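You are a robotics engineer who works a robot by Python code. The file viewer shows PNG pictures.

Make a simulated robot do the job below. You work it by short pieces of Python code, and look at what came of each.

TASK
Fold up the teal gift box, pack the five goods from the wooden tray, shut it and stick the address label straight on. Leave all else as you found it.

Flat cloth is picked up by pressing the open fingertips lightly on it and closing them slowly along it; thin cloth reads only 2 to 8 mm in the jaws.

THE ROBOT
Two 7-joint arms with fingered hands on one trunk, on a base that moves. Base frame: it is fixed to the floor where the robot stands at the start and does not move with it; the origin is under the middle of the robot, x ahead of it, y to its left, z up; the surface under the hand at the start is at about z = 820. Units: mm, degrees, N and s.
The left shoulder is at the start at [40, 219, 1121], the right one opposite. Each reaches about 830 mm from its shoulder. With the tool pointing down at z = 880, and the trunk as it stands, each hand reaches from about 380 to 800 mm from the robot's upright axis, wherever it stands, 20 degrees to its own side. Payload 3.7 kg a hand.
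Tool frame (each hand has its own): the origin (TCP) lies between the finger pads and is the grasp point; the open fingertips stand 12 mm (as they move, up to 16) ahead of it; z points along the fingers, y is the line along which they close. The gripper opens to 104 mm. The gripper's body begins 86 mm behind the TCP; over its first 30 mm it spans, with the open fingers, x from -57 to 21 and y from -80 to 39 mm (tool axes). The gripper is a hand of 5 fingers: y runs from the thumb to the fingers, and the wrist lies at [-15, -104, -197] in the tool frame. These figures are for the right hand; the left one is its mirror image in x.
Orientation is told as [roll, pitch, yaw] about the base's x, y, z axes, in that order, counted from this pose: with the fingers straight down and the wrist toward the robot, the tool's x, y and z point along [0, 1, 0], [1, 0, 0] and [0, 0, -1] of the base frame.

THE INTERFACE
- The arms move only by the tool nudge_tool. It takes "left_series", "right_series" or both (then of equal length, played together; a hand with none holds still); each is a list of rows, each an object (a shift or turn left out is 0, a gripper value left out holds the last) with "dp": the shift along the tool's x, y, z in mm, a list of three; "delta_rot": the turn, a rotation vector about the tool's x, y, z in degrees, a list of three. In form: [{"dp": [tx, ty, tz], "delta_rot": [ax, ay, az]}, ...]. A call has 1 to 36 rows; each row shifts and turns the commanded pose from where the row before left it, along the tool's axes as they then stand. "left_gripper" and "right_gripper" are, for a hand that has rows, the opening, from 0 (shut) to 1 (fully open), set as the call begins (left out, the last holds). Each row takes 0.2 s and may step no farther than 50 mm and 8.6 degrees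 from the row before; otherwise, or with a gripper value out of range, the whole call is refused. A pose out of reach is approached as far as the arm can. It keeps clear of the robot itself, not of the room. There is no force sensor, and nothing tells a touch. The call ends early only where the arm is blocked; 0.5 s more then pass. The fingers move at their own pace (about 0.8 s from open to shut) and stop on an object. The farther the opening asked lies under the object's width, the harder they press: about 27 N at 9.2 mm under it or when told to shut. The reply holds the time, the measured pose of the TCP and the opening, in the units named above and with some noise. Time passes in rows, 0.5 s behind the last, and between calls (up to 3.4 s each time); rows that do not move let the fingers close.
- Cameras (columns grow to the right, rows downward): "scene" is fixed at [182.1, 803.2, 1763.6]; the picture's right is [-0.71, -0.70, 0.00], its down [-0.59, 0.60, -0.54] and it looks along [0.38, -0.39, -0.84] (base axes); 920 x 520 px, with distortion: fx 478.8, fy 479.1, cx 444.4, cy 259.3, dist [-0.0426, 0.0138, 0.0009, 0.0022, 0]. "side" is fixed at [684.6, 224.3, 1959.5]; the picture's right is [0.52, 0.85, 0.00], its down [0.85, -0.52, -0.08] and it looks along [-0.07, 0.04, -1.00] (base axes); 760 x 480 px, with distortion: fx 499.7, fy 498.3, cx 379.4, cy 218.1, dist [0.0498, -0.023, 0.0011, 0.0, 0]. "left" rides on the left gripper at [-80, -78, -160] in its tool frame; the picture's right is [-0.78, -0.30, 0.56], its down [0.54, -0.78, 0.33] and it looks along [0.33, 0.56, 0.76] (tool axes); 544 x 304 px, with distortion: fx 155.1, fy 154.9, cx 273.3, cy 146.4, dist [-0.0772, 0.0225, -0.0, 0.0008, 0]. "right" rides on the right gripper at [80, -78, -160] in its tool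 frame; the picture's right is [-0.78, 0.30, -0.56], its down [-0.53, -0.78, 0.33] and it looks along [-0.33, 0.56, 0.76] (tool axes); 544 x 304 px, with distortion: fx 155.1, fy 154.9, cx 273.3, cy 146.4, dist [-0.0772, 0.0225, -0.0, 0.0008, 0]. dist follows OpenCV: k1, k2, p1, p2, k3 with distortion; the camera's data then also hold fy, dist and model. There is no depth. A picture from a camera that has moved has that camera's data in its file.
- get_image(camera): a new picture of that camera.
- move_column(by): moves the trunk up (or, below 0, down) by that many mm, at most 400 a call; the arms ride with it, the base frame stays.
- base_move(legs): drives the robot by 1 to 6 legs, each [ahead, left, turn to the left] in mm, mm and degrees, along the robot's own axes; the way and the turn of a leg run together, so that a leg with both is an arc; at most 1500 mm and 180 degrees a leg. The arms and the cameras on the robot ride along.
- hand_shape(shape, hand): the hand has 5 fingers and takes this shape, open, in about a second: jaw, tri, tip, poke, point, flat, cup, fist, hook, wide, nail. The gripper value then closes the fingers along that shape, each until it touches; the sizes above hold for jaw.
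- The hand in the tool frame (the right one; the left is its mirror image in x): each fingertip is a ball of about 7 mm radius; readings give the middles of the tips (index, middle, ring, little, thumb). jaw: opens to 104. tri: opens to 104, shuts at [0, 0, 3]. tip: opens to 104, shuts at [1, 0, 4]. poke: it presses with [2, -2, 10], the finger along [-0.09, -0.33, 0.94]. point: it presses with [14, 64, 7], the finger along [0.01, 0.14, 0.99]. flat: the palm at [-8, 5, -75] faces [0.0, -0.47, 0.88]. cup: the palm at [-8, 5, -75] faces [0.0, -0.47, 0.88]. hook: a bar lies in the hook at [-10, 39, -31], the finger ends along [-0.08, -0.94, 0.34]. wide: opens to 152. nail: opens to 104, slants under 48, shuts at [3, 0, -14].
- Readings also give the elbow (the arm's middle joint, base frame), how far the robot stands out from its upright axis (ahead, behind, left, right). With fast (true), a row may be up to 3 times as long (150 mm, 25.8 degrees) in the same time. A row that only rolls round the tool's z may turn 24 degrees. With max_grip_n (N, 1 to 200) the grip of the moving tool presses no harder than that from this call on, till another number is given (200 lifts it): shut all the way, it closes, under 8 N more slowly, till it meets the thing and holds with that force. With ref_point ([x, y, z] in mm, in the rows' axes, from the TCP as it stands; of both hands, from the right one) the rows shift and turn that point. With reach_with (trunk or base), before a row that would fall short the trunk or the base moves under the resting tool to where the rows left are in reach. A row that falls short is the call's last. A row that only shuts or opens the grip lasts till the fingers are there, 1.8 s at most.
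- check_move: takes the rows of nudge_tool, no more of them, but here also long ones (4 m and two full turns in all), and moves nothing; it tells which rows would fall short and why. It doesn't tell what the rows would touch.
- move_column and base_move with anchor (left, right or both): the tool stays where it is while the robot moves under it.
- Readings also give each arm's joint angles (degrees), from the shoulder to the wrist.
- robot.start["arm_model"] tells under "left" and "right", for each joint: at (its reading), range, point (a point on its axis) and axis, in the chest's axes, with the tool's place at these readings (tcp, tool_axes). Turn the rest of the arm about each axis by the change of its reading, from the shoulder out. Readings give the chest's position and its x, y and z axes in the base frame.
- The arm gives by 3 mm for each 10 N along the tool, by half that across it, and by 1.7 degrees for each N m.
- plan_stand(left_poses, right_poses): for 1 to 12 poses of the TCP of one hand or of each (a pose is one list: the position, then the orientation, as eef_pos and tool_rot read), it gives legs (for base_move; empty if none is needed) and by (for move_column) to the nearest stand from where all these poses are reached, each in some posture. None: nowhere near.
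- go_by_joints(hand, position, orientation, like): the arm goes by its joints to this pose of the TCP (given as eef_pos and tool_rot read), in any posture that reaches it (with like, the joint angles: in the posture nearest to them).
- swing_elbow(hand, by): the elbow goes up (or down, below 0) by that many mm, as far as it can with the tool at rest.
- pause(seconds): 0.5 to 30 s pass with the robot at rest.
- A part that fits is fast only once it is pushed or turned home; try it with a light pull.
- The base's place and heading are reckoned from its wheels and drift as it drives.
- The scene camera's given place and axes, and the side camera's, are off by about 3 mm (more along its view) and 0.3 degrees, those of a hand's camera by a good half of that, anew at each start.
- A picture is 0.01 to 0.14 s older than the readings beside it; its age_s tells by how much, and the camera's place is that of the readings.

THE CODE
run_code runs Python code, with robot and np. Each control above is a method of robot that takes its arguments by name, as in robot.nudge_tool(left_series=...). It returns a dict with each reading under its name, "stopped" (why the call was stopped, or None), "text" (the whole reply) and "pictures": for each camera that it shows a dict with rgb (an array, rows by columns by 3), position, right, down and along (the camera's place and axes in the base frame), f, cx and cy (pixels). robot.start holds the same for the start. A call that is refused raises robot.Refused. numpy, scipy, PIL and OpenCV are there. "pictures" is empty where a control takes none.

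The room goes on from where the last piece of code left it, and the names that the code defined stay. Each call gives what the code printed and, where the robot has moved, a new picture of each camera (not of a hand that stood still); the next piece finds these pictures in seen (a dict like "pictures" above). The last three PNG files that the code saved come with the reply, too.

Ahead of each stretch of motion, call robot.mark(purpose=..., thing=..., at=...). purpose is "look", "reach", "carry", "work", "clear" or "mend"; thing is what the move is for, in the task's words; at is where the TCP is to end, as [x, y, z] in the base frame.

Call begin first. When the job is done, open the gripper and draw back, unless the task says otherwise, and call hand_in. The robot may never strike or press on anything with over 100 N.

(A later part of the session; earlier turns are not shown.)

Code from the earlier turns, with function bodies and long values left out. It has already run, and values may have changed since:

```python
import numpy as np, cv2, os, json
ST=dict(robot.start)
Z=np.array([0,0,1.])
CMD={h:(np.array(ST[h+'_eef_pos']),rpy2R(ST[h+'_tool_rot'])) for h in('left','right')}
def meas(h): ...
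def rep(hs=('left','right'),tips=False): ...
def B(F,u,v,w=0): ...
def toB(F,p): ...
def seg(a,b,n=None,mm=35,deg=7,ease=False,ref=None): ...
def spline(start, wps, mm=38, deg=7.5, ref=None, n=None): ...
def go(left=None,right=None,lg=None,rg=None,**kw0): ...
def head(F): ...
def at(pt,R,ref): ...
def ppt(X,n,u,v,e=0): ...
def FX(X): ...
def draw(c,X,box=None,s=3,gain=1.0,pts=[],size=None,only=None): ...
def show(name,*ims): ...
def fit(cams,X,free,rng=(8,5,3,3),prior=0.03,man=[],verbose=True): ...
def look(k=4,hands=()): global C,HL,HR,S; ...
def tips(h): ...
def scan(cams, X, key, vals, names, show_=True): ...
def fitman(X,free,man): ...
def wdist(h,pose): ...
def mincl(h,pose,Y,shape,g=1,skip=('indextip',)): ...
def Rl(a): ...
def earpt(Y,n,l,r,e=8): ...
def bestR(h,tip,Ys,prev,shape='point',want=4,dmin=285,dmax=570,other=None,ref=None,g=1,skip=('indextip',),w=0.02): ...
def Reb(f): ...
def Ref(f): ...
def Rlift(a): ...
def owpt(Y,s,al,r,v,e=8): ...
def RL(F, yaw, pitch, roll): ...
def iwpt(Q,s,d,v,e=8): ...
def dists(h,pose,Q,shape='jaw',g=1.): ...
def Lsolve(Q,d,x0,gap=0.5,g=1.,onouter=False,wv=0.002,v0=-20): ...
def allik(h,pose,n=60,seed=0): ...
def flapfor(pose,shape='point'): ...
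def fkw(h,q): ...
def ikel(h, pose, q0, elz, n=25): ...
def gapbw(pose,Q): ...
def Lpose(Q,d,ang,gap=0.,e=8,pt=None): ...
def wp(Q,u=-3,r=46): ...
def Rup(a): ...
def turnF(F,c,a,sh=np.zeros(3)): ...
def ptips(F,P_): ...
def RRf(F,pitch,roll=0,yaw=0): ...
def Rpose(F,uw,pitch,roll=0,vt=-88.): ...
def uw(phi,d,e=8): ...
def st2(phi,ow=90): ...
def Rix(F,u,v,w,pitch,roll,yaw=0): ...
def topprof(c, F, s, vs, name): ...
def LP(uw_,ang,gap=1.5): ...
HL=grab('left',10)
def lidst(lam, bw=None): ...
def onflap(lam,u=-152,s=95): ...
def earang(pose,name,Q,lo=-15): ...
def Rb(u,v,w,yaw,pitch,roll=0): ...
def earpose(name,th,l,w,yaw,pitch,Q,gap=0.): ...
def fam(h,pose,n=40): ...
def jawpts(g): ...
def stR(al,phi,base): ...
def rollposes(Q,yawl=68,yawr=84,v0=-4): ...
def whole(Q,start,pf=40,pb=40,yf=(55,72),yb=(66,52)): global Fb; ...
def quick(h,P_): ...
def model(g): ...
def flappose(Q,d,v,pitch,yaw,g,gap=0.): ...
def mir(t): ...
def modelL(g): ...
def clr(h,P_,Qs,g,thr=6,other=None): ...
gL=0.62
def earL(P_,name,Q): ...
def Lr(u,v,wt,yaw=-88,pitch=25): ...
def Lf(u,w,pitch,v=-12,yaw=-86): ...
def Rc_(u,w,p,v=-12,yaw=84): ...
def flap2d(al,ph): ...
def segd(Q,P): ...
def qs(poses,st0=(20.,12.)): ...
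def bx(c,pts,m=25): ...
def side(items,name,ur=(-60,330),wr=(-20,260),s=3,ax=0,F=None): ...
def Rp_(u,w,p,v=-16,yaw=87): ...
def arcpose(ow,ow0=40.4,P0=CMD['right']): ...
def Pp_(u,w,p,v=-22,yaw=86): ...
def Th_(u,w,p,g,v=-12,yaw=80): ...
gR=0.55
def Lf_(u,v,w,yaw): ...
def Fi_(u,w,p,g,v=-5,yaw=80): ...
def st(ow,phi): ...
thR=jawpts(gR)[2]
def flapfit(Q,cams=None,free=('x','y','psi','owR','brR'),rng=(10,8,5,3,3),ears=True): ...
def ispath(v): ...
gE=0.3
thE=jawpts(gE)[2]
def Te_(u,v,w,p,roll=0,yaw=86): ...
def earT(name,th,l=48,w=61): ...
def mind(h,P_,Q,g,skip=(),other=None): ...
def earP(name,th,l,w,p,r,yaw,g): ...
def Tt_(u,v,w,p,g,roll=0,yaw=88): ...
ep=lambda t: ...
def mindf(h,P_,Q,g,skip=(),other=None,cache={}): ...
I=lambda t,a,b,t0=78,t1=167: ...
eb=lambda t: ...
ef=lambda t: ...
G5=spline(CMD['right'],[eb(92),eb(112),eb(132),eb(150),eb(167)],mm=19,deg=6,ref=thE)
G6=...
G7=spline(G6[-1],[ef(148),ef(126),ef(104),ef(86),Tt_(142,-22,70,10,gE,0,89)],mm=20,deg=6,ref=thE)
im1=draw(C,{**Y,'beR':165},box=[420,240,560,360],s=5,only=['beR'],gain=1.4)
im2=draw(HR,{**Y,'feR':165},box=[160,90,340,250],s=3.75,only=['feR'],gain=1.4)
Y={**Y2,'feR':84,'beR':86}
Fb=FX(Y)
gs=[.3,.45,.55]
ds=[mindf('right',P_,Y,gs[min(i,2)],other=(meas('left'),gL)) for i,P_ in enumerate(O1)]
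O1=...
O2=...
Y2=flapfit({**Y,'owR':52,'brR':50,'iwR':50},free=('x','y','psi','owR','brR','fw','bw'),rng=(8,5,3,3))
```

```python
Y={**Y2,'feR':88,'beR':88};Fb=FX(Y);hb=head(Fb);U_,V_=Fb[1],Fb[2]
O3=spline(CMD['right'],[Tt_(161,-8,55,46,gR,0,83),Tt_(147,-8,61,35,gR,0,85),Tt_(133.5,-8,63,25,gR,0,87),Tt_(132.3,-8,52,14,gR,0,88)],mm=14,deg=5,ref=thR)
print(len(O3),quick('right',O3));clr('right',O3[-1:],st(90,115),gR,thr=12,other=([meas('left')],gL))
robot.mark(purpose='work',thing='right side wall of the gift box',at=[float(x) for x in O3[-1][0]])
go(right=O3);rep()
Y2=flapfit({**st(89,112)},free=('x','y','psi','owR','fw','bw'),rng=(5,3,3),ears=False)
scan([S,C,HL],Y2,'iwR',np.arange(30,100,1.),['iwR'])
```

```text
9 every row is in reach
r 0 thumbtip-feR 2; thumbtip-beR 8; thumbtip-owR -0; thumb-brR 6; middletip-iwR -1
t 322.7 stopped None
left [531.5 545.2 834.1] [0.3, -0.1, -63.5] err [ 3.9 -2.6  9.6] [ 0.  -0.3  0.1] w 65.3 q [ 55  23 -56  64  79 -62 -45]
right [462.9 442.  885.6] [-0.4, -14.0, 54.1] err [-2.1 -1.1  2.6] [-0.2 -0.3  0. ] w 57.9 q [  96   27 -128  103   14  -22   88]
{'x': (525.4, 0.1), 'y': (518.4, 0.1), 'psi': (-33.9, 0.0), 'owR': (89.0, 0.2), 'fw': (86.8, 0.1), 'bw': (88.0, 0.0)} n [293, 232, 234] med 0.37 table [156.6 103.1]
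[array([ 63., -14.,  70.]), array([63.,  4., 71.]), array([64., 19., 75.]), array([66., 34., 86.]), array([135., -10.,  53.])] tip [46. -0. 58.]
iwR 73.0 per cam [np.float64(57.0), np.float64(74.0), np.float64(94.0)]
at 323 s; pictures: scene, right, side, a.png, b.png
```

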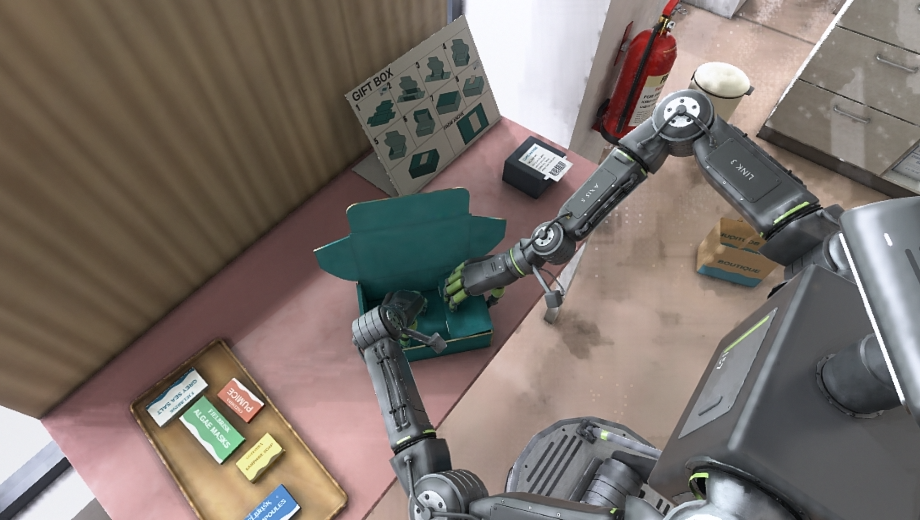

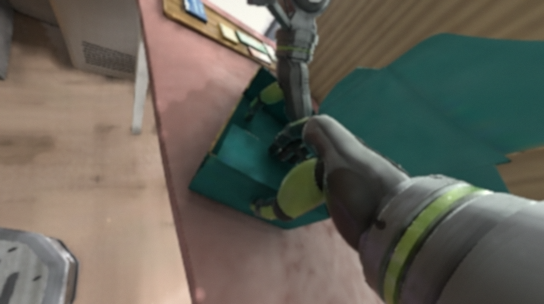

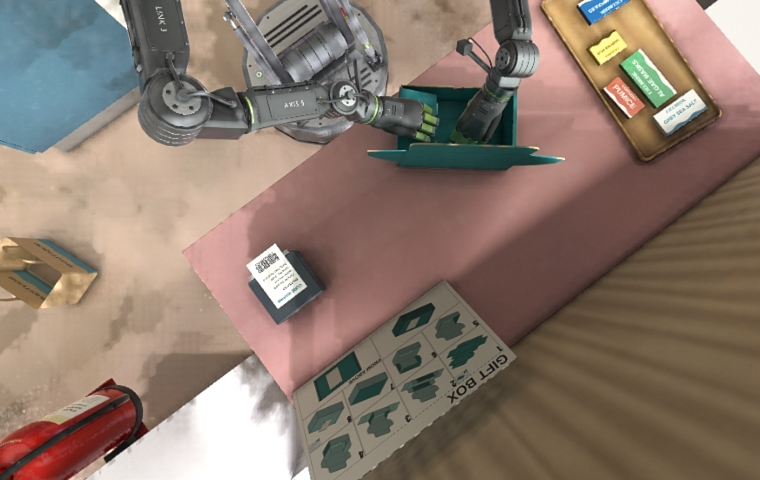

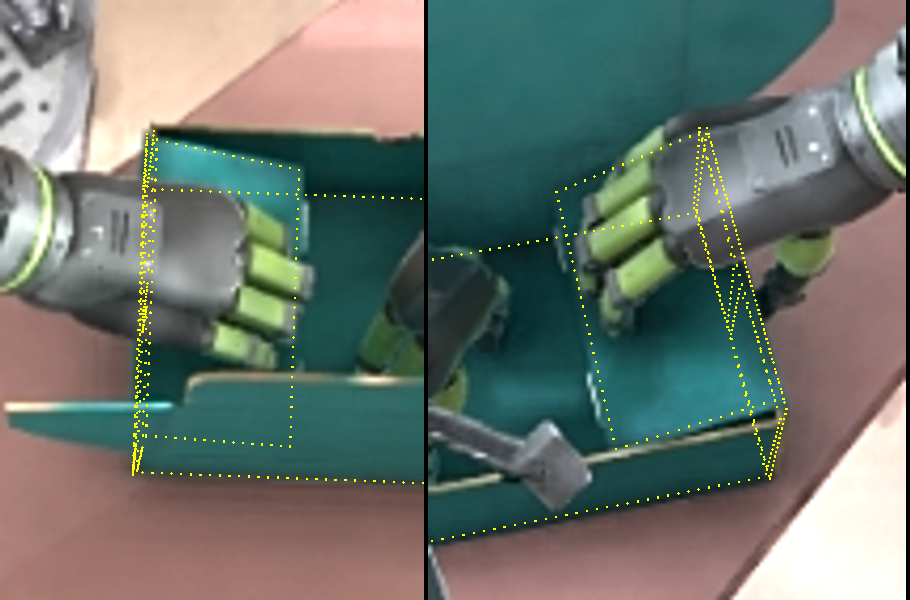

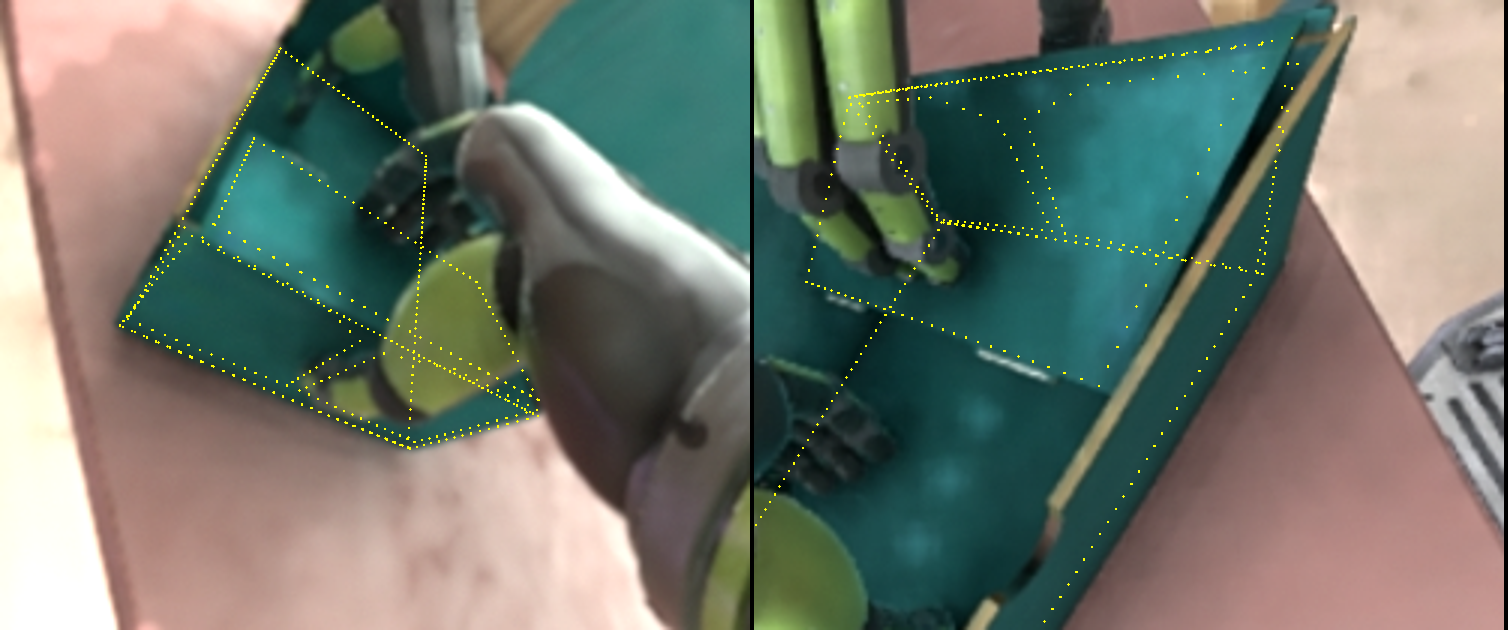

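```python
Y={**Y,'x':Y2['x'],'y':Y2['y'],'psi':Y2['psi'],'fw':Y2['fw'],'bw':Y2['bw']};Fb=FX(Y);hb=head(Fb);U_,V_=Fb[1],Fb[2]
Pa=Tt_(132,-8,37,9,.42,0,89);Pb=Tt_(132,-8,28,5,.26,0,90)
print(quick('right',seg(CMD['right'],Pa,n=2)+seg(Pa,Pb,n=2)))
clr('right',[Pa],st(90,135),.42,thr=8);clr('right',[Pb],st(90,158),.26,thr=8)
robot.mark(purpose='work',thing='right inner wall of the gift box',at=[float(x) for x in Pb[0]])
go(right=seg(CMD['right'],Pa,n=2),rg=.42);rep(('right',));print([np.round(toB(Fb,t)) for t in tips('right')])
go(right=seg(Pa,Pb,n=2),rg=.26);rep()
Y2=flapfit({**st(89,158)},free=('x','y','psi','owR','fw','bw'),rng=(5,3,3),ears=False)
```

```text
every row is in reach
r 0 thumbtip-feR 1; thumbtip-beR 7; thenar-owR -1; thenar-brR -1; middletip-iwR -5
r 0 thumbtip-feR 2; thumbtip-beR 7; thenar-owR -5; thenar-brR -5; middletip-iwR -2
t 323.7 stopped None
right [461.4 438.3 866.3] [0.1, -9.5, 55.1] err [-0.1  1.4  2.4] [ 0.5 -0.2  0. ] w 49.1 q [  98   23 -132  100   20  -18   87]
[array([ 73., -14.,  46.]), array([71.,  3., 47.]), array([76., 19., 51.]), array([76., 34., 63.]), array([134., -10.,  38.])]
t 324.7 stopped None
left [531.8 544.9 833.9] [0.3, -0.6, -63.6] err [ 4.2 -2.9  9.4] [-0.4 -0.5  0. ] w 63.6 q [ 55  23 -56  64  79 -62 -46]
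right [455.4 430.3 852.6] [-0.1, -5.1, 56.1] err [-1.4 -0.4  0.5] [ 0.  -0.1  0. ] w 32.6 q [ 100   19 -138   98   25  -16   87]
{'x': (524.5, 0.1), 'y': (519.1, 0.1), 'psi': (-33.9, 0.0), 'owR': (88.5, 0.2), 'fw': (87.6, 0.1), 'bw': (87.5, 0.0)} n [305, 233, 141] med 0.32 table [155.8 103.9]
[array([ 94., -13.,  31.]), array([91.,  3., 32.]), array([88., 19., 35.]), array([94., 34., 46.]), array([134.,  -7.,  29.])] tip [89.  0. 11.]
at 325 s; pictures: scene, right, side, a.png, b.png
```

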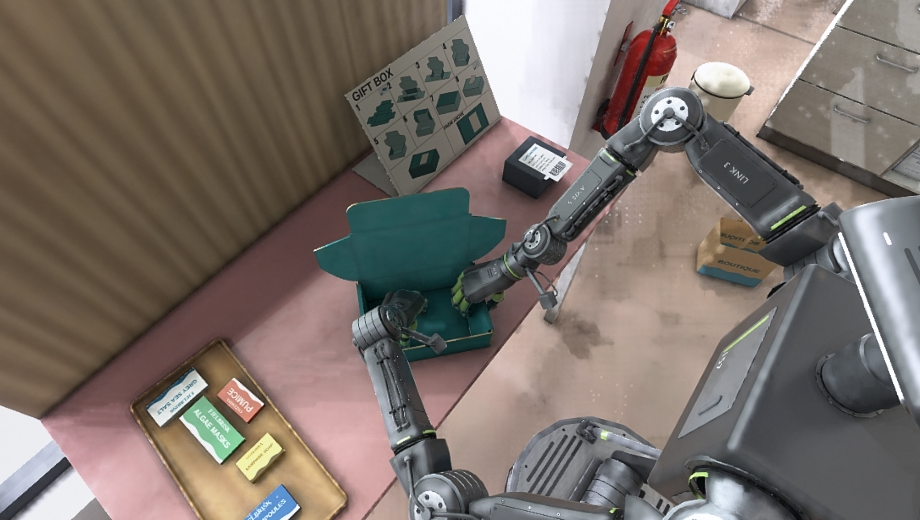

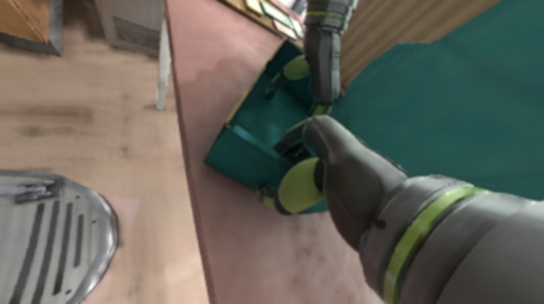

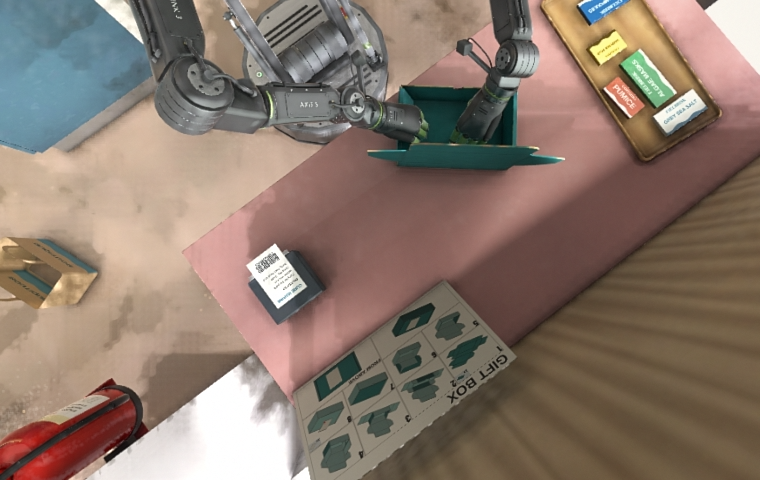

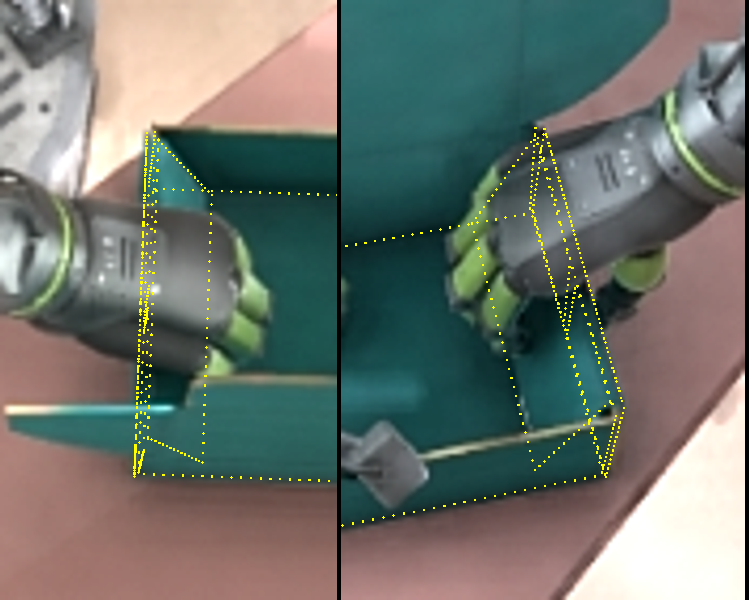

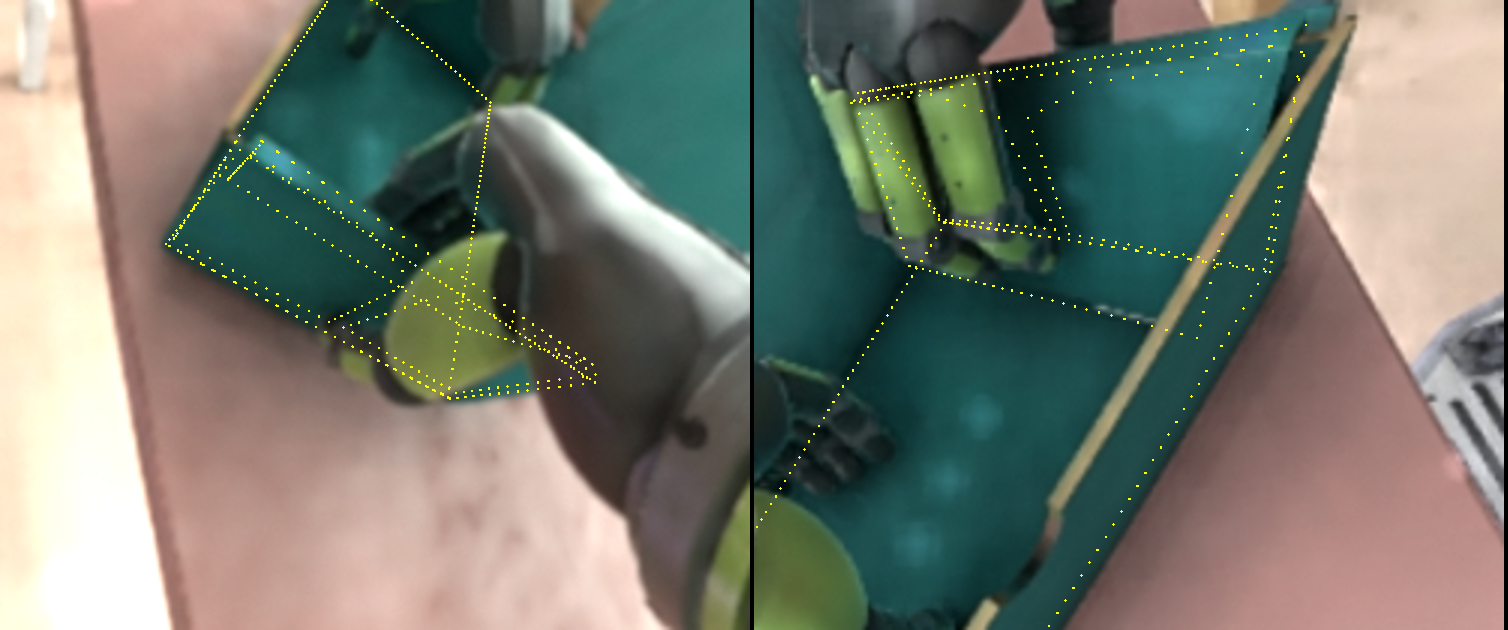

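```python
Y={**Y,'x':Y2['x'],'y':Y2['y'],'psi':Y2['psi'],'fw':Y2['fw'],'bw':Y2['bw']};Fb=FX(Y);hb=head(Fb);U_,V_=Fb[1],Fb[2]
Pc=Tt_(132,-8,33,14,.1,0,90)
P_=seg(CMD['right'],Pc,n=3);print(quick('right',P_))
robot.mark(purpose='work',thing='right inner wall of the gift box',at=[float(x) for x in Pc[0]])
go(right=P_,rg=.1);rep();print(ST['text'].split('\n')[0])
Y2=flapfit({**st(89,176)},free=('x','y','psi','owR','fw','bw'),rng=(5,3,3),ears=False)
```

```text
every row is in reach
t 326.1 stopped None
left [531.4 545.1 834.1] [0.2, -0.7, -63.6] err [ 3.8 -2.7  9.6] [-0.5 -0.5  0. ] w 63.9 q [ 55  24 -56  64  79 -62 -45]
right [448.5 425.2 856.4] [-0.1, -14.0, 56.4] err [-2.5  1.2 -2. ] [-0.1 -0.1  0.2] w 18.2 q [  90   31 -126  104   10  -20   85]
t: 326.1
{'x': (522.7, 0.1), 'y': (518.3, 0.1), 'psi': (-34.4, 0.0), 'owR': (87.9, 0.2), 'fw': (87.0, 0.1), 'bw': (87.7, 0.0)} n [296, 229, 131] med 0.3 table [154.  103.3]
[array([102., -14.,  36.]), array([102.,   3.,  37.]), array([102.,  18.,  42.]), array([107.,  34.,  52.]), array([134., -10.,  31.])] tip [113.  -0.   4.]
at 326 s; pictures: scene, right, side, a.png, b.png
```

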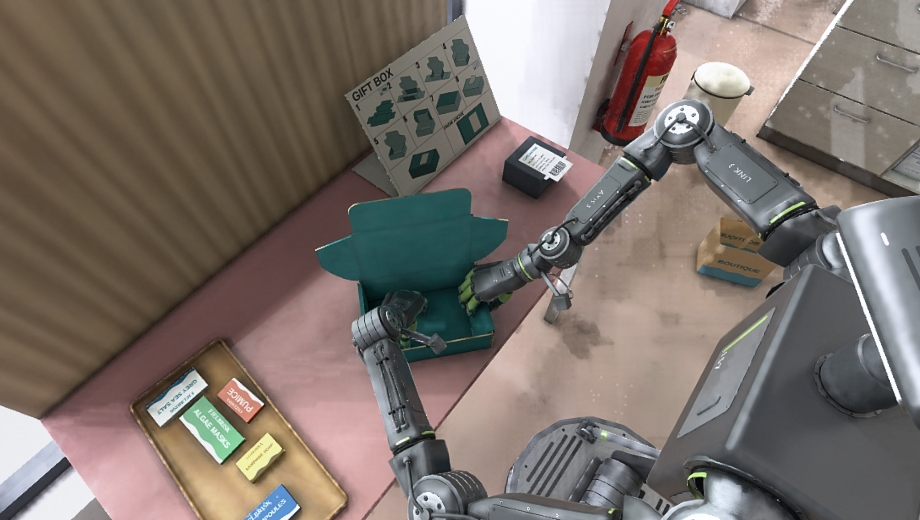

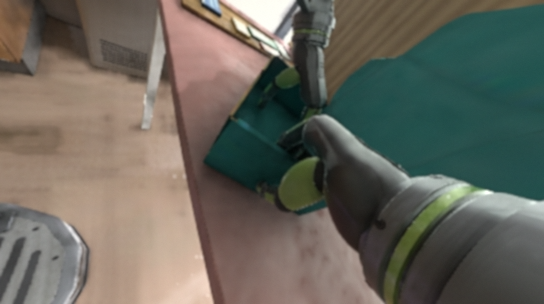

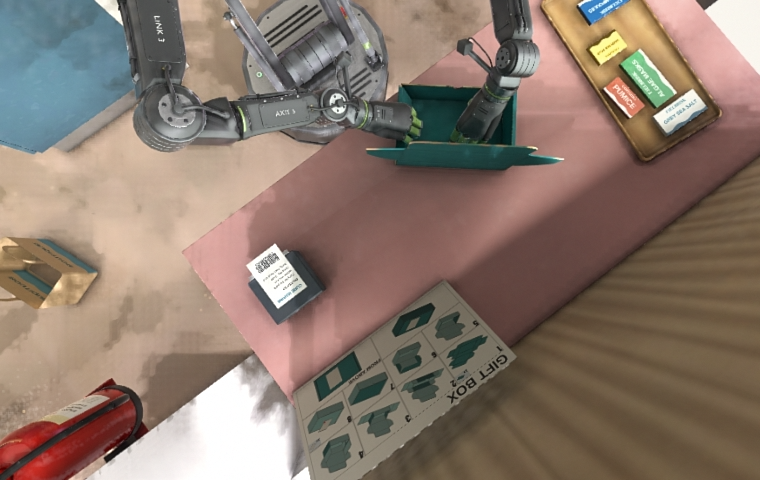

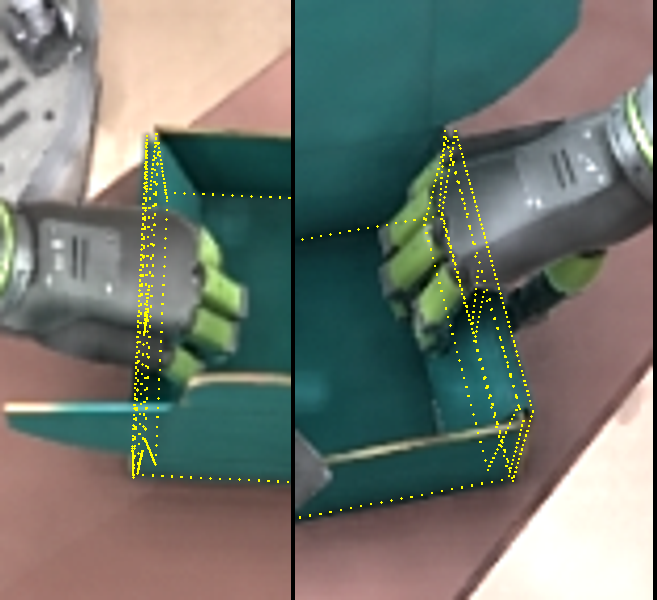

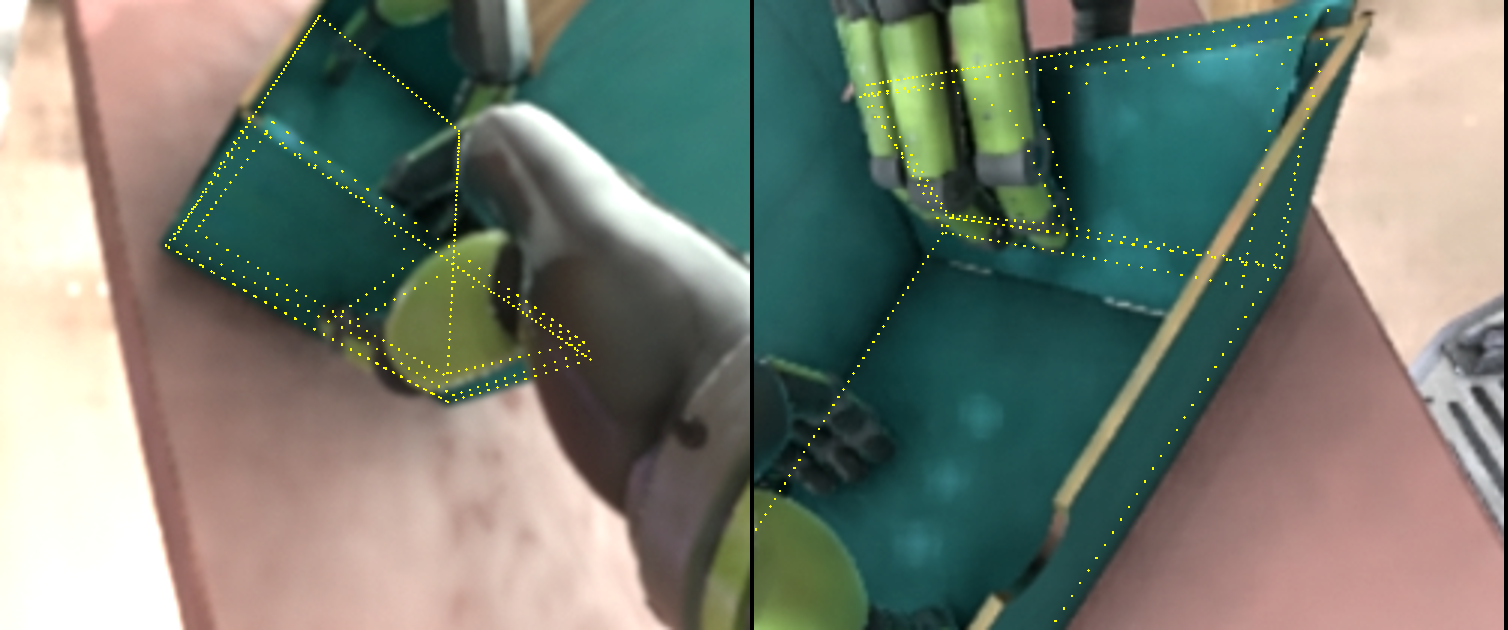

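```python
look(8,('left','right'))
Y3=fit([S,C,HR],{**Y2,'brR':82,'iwR':82},['x','y','psi','owR','fw','bw','z','tu','tv'],rng=(4,3,3))
print(ST['right_fingertips'])
def tabs(Q): return [ppt(Q,'iwR',296.5,v) for v in(-58,-26,26,58)]
ims=[];ims2=[]
for ph in(160,165,170):
    Q={**Y3,'brR':ph/2,'iwR':ph/2};print(ph,np.round(toB(FX(Q),tabs(Q)[0]),1))
    ims.append(draw(C,Q,box=[445,290,505,355],s=8,only=['iwR'],gain=1.7,pts=tabs(Q)));ims2.append(draw(HL,Q,box=[270,40,400,130],s=3.7,only=['iwR','fl'],gain=1.5,pts=tabs(Q)+tips('right')))
show('a.png',*ims);show('b.png',*ims2)
show('c.png',*[draw(S,{**Y3,'brR':ph/2,'iwR':ph/2},box=[385,78,435,150],s=9,only=['iwR'],gain=1.7,pts=tabs({**Y3,'brR':ph/2,'iwR':ph/2})) for ph in(160,165,170)])
```

```text
{'x': (523.3, 0.1), 'y': (518.2, 0.1), 'psi': (-34.4, 0.0), 'owR': (87.4, 0.2), 'fw': (87.7, 0.1), 'bw': (86.4, 0.1), 'z': (-2.4, 0.2), 'tu': (1.4, 0.1), 'tv': (-0.0, 0.1)} n [285, 229, 131] med 0.19 table [154.5 103.1]
[[5.3, 16.6, 4.1], [-11.5, 15.8, 3.6], [-27.1, 17.3, -1.2], [-42.6, 15.0, -12.3], [1.6, -16.3, 1.9]]
160 [ 90.1 -58.1   2.9]
165 [ 96.9 -58.1   0.1]
170 [103.9 -58.   -2.1]
at 326 s; pictures: a.png, b.png, c.png
```

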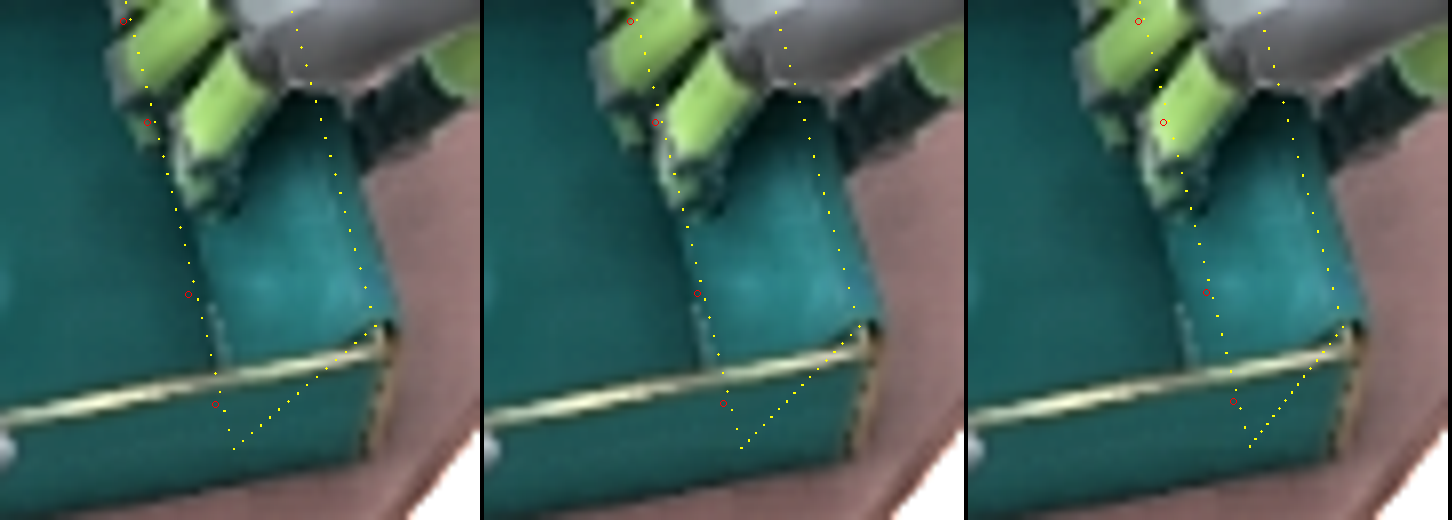

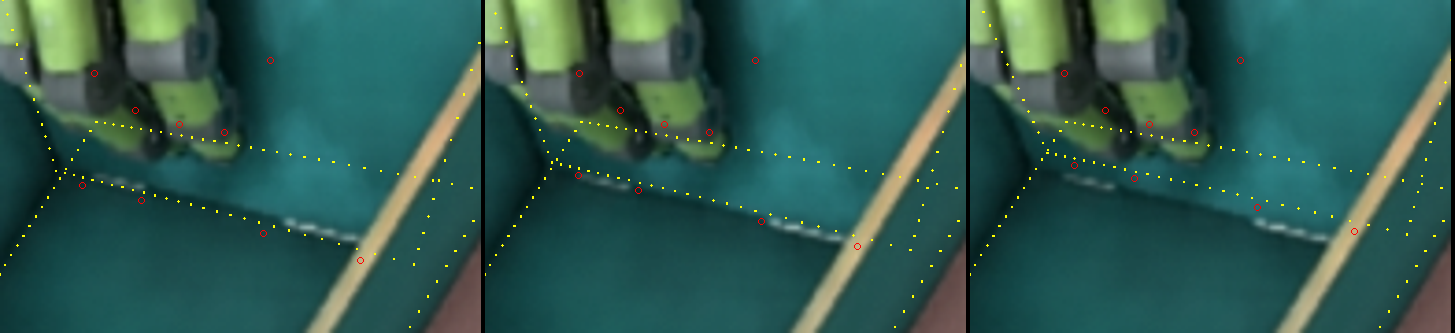

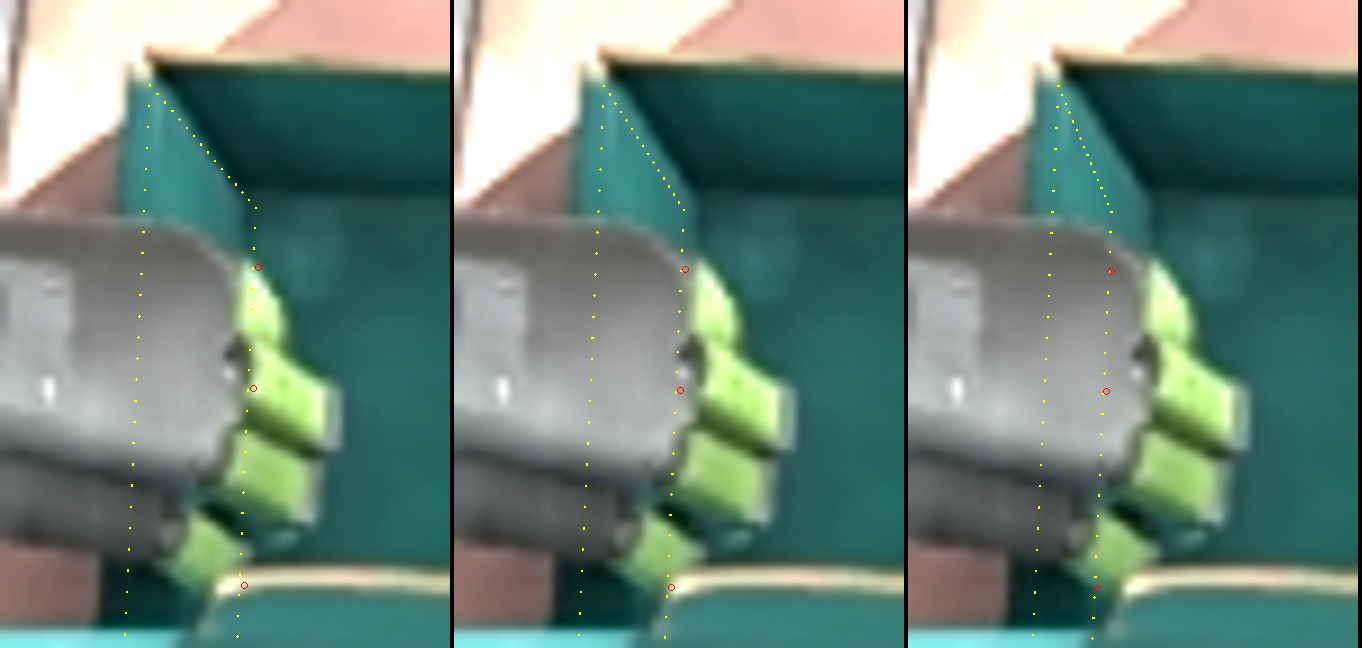

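```python
Y={**Y,'x':Y2['x'],'y':Y2['y'],'psi':Y2['psi']};Fb=FX(Y);hb=head(Fb);U_,V_=Fb[1],Fb[2]
th_=np.array([0,-15.,2]);c0=CMD['right'][0]+CMD['right'][1]@th_
Pd=at(c0+2*U_+1*Z,RRf(Fb,28,0,90),th_)
P_=[CMD['right']]*2+seg(CMD['right'],Pd,n=5,ref=th_);print(quick('right',P_))
robot.mark(purpose='work',thing='right inner wall of the gift box',at=[float(x) for x in Pd[0]])
go(right=P_,rg=0.);rep();print(ST['right_fingertips'])
Y2=flapfit({**st(89,176)},free=('x','y','psi','owR','fw','bw'),rng=(5,3,3),ears=False)
```

```text
every row is in reach
t 328.0 stopped None
left [529.6 545.4 834.4] [0.1, -0.4, -63.6] err [ 2.  -2.4  9.9] [-0.3 -0.3  0. ] w 64.6 q [ 55  24 -56  64  79 -62 -45]
right [446.9 420.2 857.6] [0.0, -26.6, 56.4] err [-2.1 -0.6 -5. ] [-1.2  0.8  0.8] w 13.9 q [  70   42 -107  105  -12  -18   87]
[[5.7, 8.7, 3.3], [-11.4, 10.5, 1.7], [-27.9, 11.1, -1.7], [-42.8, 14.4, -12.2], [1.2, -15.1, 2.0]]
{'x': (523.5, 0.1), 'y': (517.0, 0.1), 'psi': (-35.2, 0.0), 'owR': (87.4, 0.2), 'fw': (86.5, 0.1), 'bw': (87.8, 0.0)} n [282, 243, 124] med 0.3 table [154.6 101.9]
[array([114., -13.,  39.]), array([113.,   4.,  41.]), array([113.,  21.,  44.]), array([115.,  36.,  55.]), array([136.,  -8.,  29.])] tip [113.   0.   4.]
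at 328 s; pictures: scene, right, side, a.png, b.png
```

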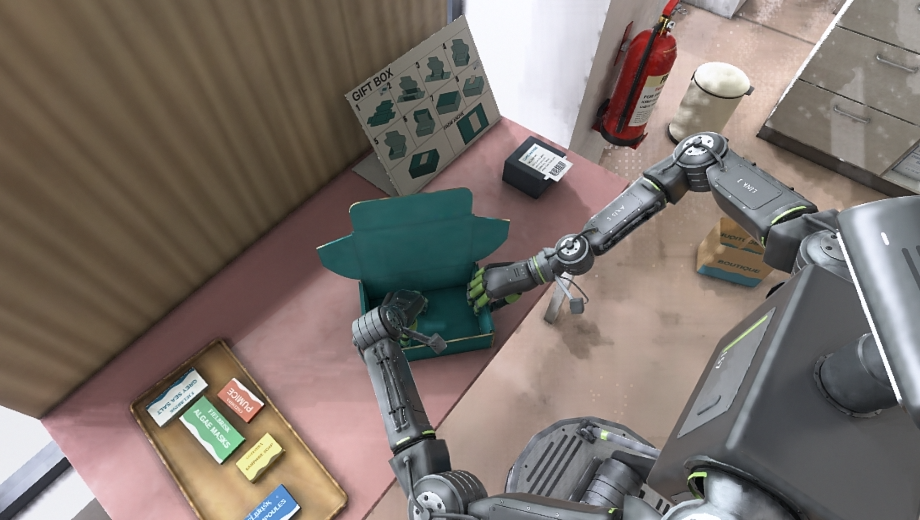

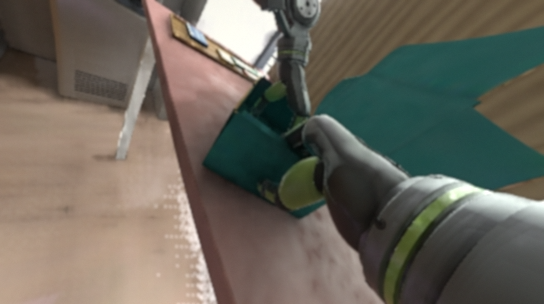

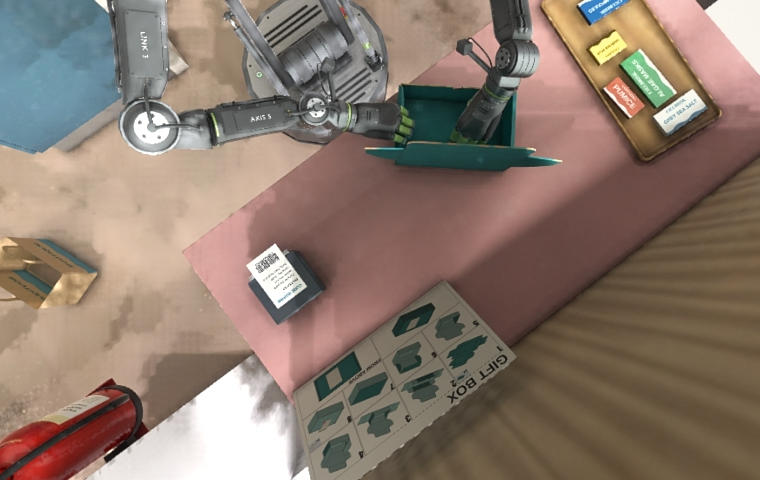

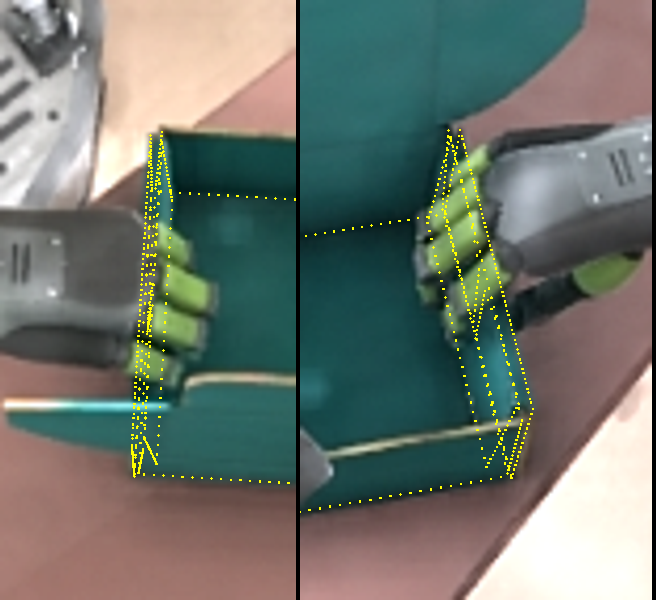

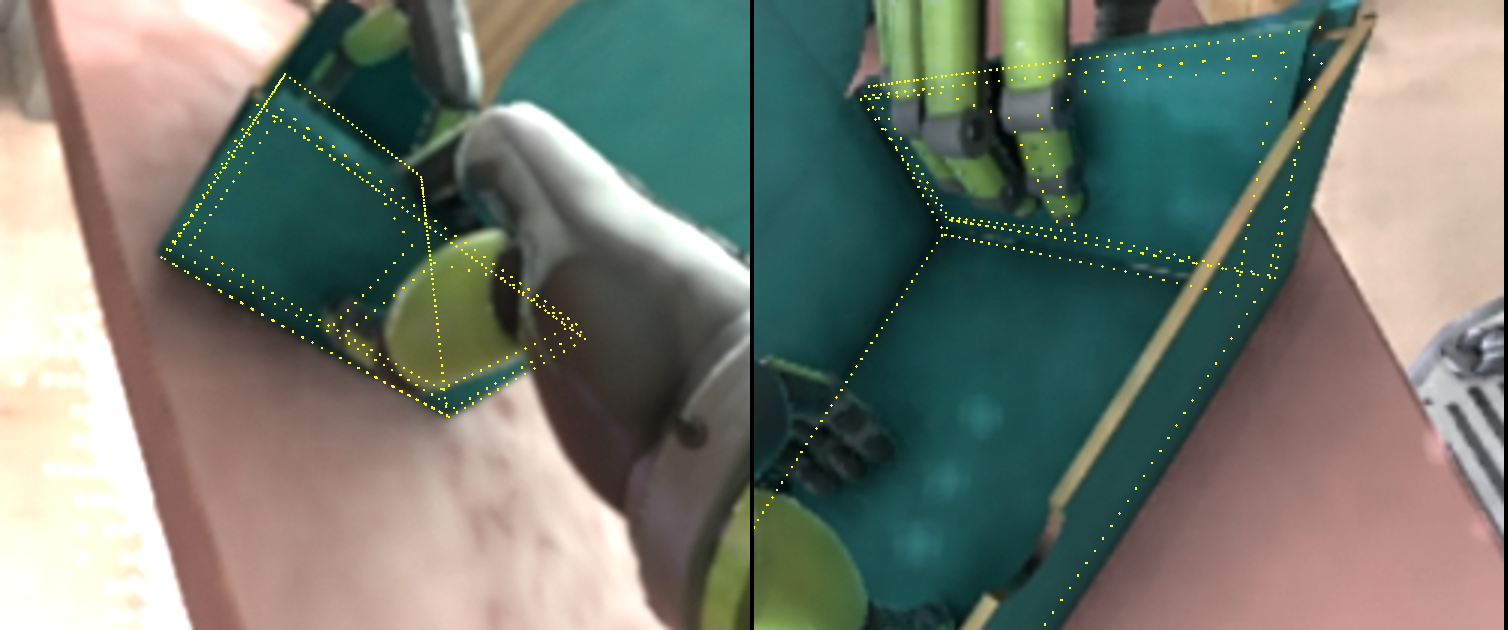

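```python
look(10,('left','right'))
Y3=fit([S,C,HR],{**Y2,'brR':88,'iwR':88},['x','y','psi','owR','fw','bw'],rng=(4,3,3))
def slots(Q): return [ppt(Q,'fl',119,v,1) for v in(-58,-26,26,58)]
show('a.png',draw(HL,Y3,box=[290,40,410,120],s=7,only=[],gain=1.8),draw(C,Y3,box=[460,285,505,350],s=8.6,only=[],gain=1.8))
show('b.png',draw(HL,Y3,box=[290,40,410,120],s=7,only=['iwR','fl'],gain=1.8,pts=slots(Y3)),draw(C,Y3,box=[460,285,505,350],s=8.6,only=['iwR'],gain=1.8,pts=slots(Y3)))
show('c.png',draw(S,Y3,box=[385,78,435,170],s=8,only=[],gain=1.8),draw(S,Y3,box=[385,78,435,170],s=8,only=['iwR','owR'],gain=1.8,pts=slots(Y3)),draw(HR,Y3,box=[195,90,290,190],s=7.3,only=[],gain=1.8))
```

```text
{'x': (523.5, 0.1), 'y': (517.1, 0.1), 'psi': (-35.2, 0.0), 'owR': (87.3, 0.2), 'fw': (86.5, 0.1), 'bw': (87.8, 0.0)} n [277, 242, 123] med 0.31 table [154.6 102. ]
at 328 s; pictures: a.png, b.png, c.png
```

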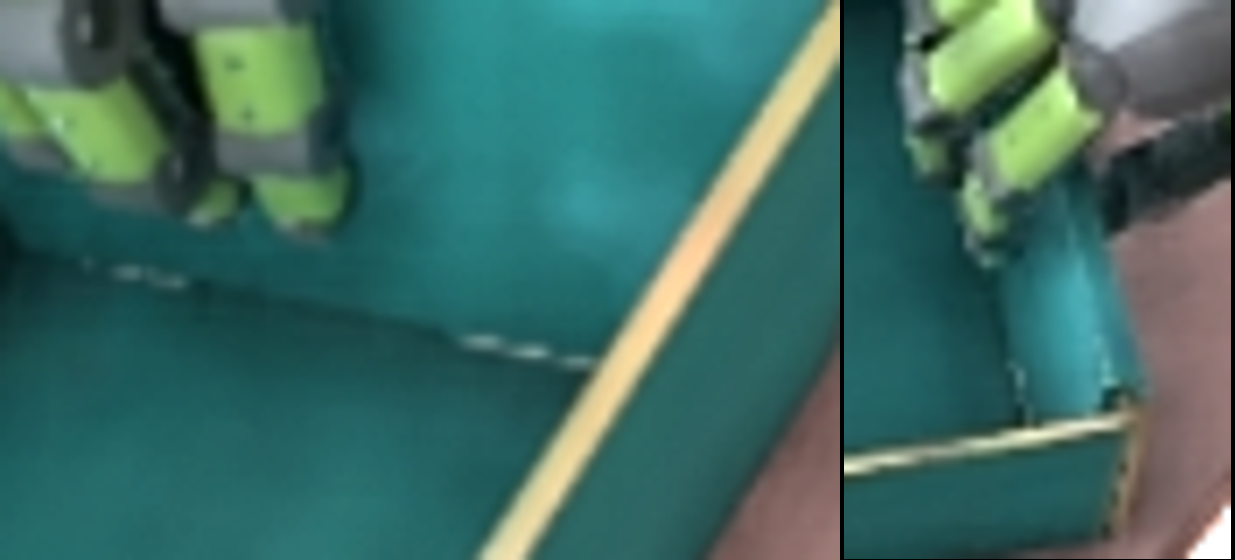

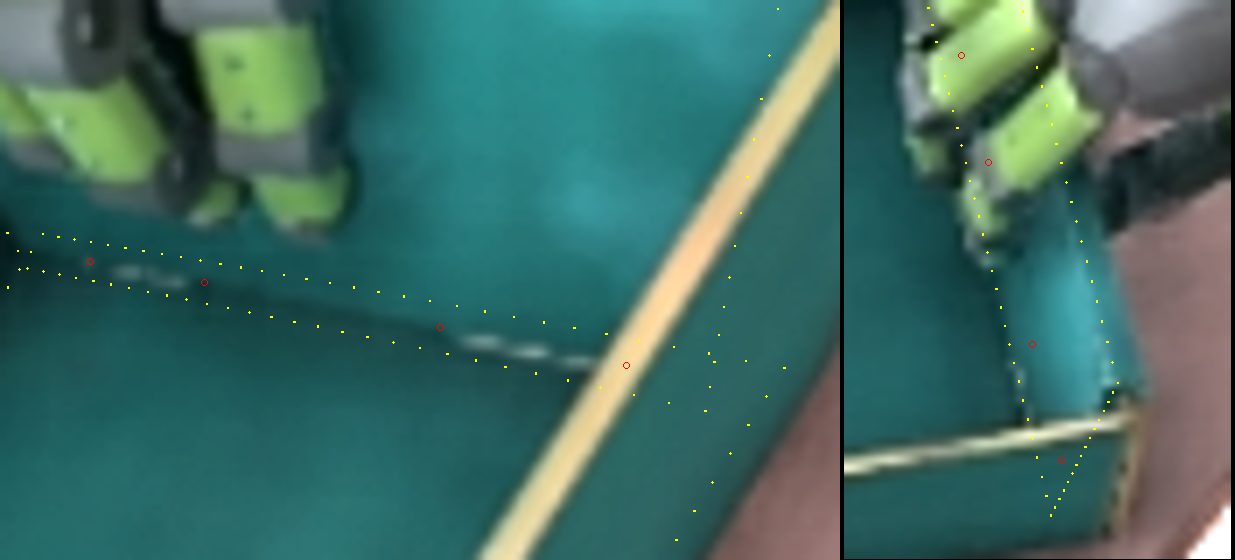

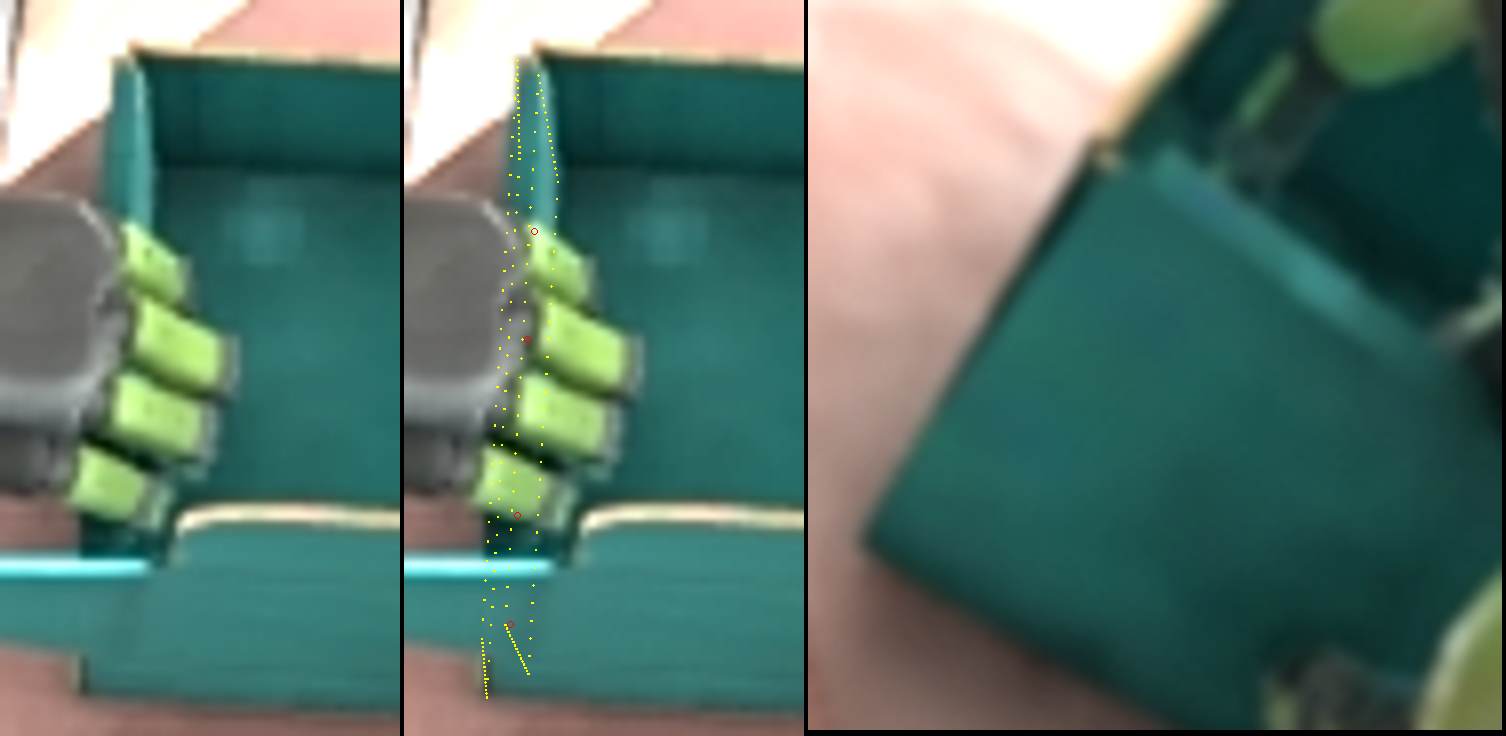

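```python
Y={**Y,'x':Y3['x'],'y':Y3['y'],'psi':Y3['psi']};Fb=FX(Y);hb=head(Fb);U_,V_=Fb[1],Fb[2]
Pe=Tt_(133.5,-8,21,4,.11,0,90)
P1=seg(CMD['right'],Pe,n=4,ref=th_)
c0=B(Fb,132.5,-8,21);Pf0=at(c0,RRf(Fb,4,0,90),th_);Pf=at(c0+0.5*U_+2*Z,RRf(Fb,20,0,90),th_)
P2=[Pf0]*2+seg(Pf0,Pf,n=5,ref=th_);print(quick('right',P1+P2))
robot.mark(purpose='work',thing='right inner wall of the gift box',at=[float(x) for x in Pf[0]])
go(right=P1,rg=.11);rep(('right',));print([np.round(toB(Fb,t)) for t in tips('right')])
look(3,('left',));i0=draw(HL,Y3,box=[290,30,410,120],s=5,only=[],gain=1.8)
go(right=P2,rg=0.);rep();print(ST['right_fingertips']);print([np.round(toB(Fb,t)) for t in tips('right')])
def tabview(Q):
    look(8,('left','right'))
    Y3=fit([S,C,HR],Q,['x','y','psi','owR','fw','bw'],rng=(4,3,3))
    show('b.png',draw(HL,Y3,box=[290,40,410,120],s=7,only=['fl'],gain=1.8,pts=slots(Y3)),draw(C,Y3,box=[460,285,505,350],s=8.6,only=[],gain=1.8,pts=slots(Y3)))
    show('c.png',draw(S,Y3,box=[385,78,435,170],s=8,only=[],gain=1.8),draw(S,Y3,box=[385,78,435,170],s=8,only=['iwR','owR'],gain=1.8,pts=slots(Y3)),draw(HR,Y3,box=[195,90,290,190],s=7.3,only=[],gain=1.8))
    return Y3
show('a.png',i0);Y3=tabview({**Y3,'brR':88,'iwR':92})
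```

```text
every row is in reach
t 329.3 stopped None
right [446.5 424.5 849.9] [-0.1, -4.6, 54.7] err [-1.1  1.   5.7] [ 0.4 -0.4 -0.1] w 15.5 q [  99   21 -136  101   26  -19   85]
[array([111., -15.,  27.]), array([109.,   2.,  29.]), array([108.,  17.,  31.]), array([109.,  33.,  43.]), array([134., -10.,  27.])]
t 331.2 stopped None
left [531.  547.2 834.9] [0.5, -0.3, -63.5] err [ 3.4 -0.6 10.4] [-0.  -0.6  0.1] w 65.4 q [ 55  24 -56  64  79 -62 -45]
right [445.8 425.5 848.7] [0.1, -18.4, 55.8] err [-2.2  1.5 -1.3] [-1.3  1.   1.1] w 8.8 q [  82   35 -120  104   -1  -22   88]
[[5.9, 7.1, 3.2], [-11.1, 8.5, 1.7], [-28.3, 9.2, -1.6], [-43.6, 12.5, -12.1], [1.1, -12.0, 1.0]]
[array([112., -17.,  28.]), array([111.,   0.,  30.]), array([111.,  18.,  33.]), array([111.,  33.,  44.]), array([131., -12.,  24.])]
{'x': (524.4, 0.1), 'y': (520.5, 0.1), 'psi': (-35.5, 0.0), 'owR': (87.8, 0.2), 'fw': (87.2, 0.1), 'bw': (87.5, 0.0)} n [293, 235, 144] med 0.31 table [155.8 105.3]
at 331 s; pictures: scene, right, side, a.png, b.png, c.png
```

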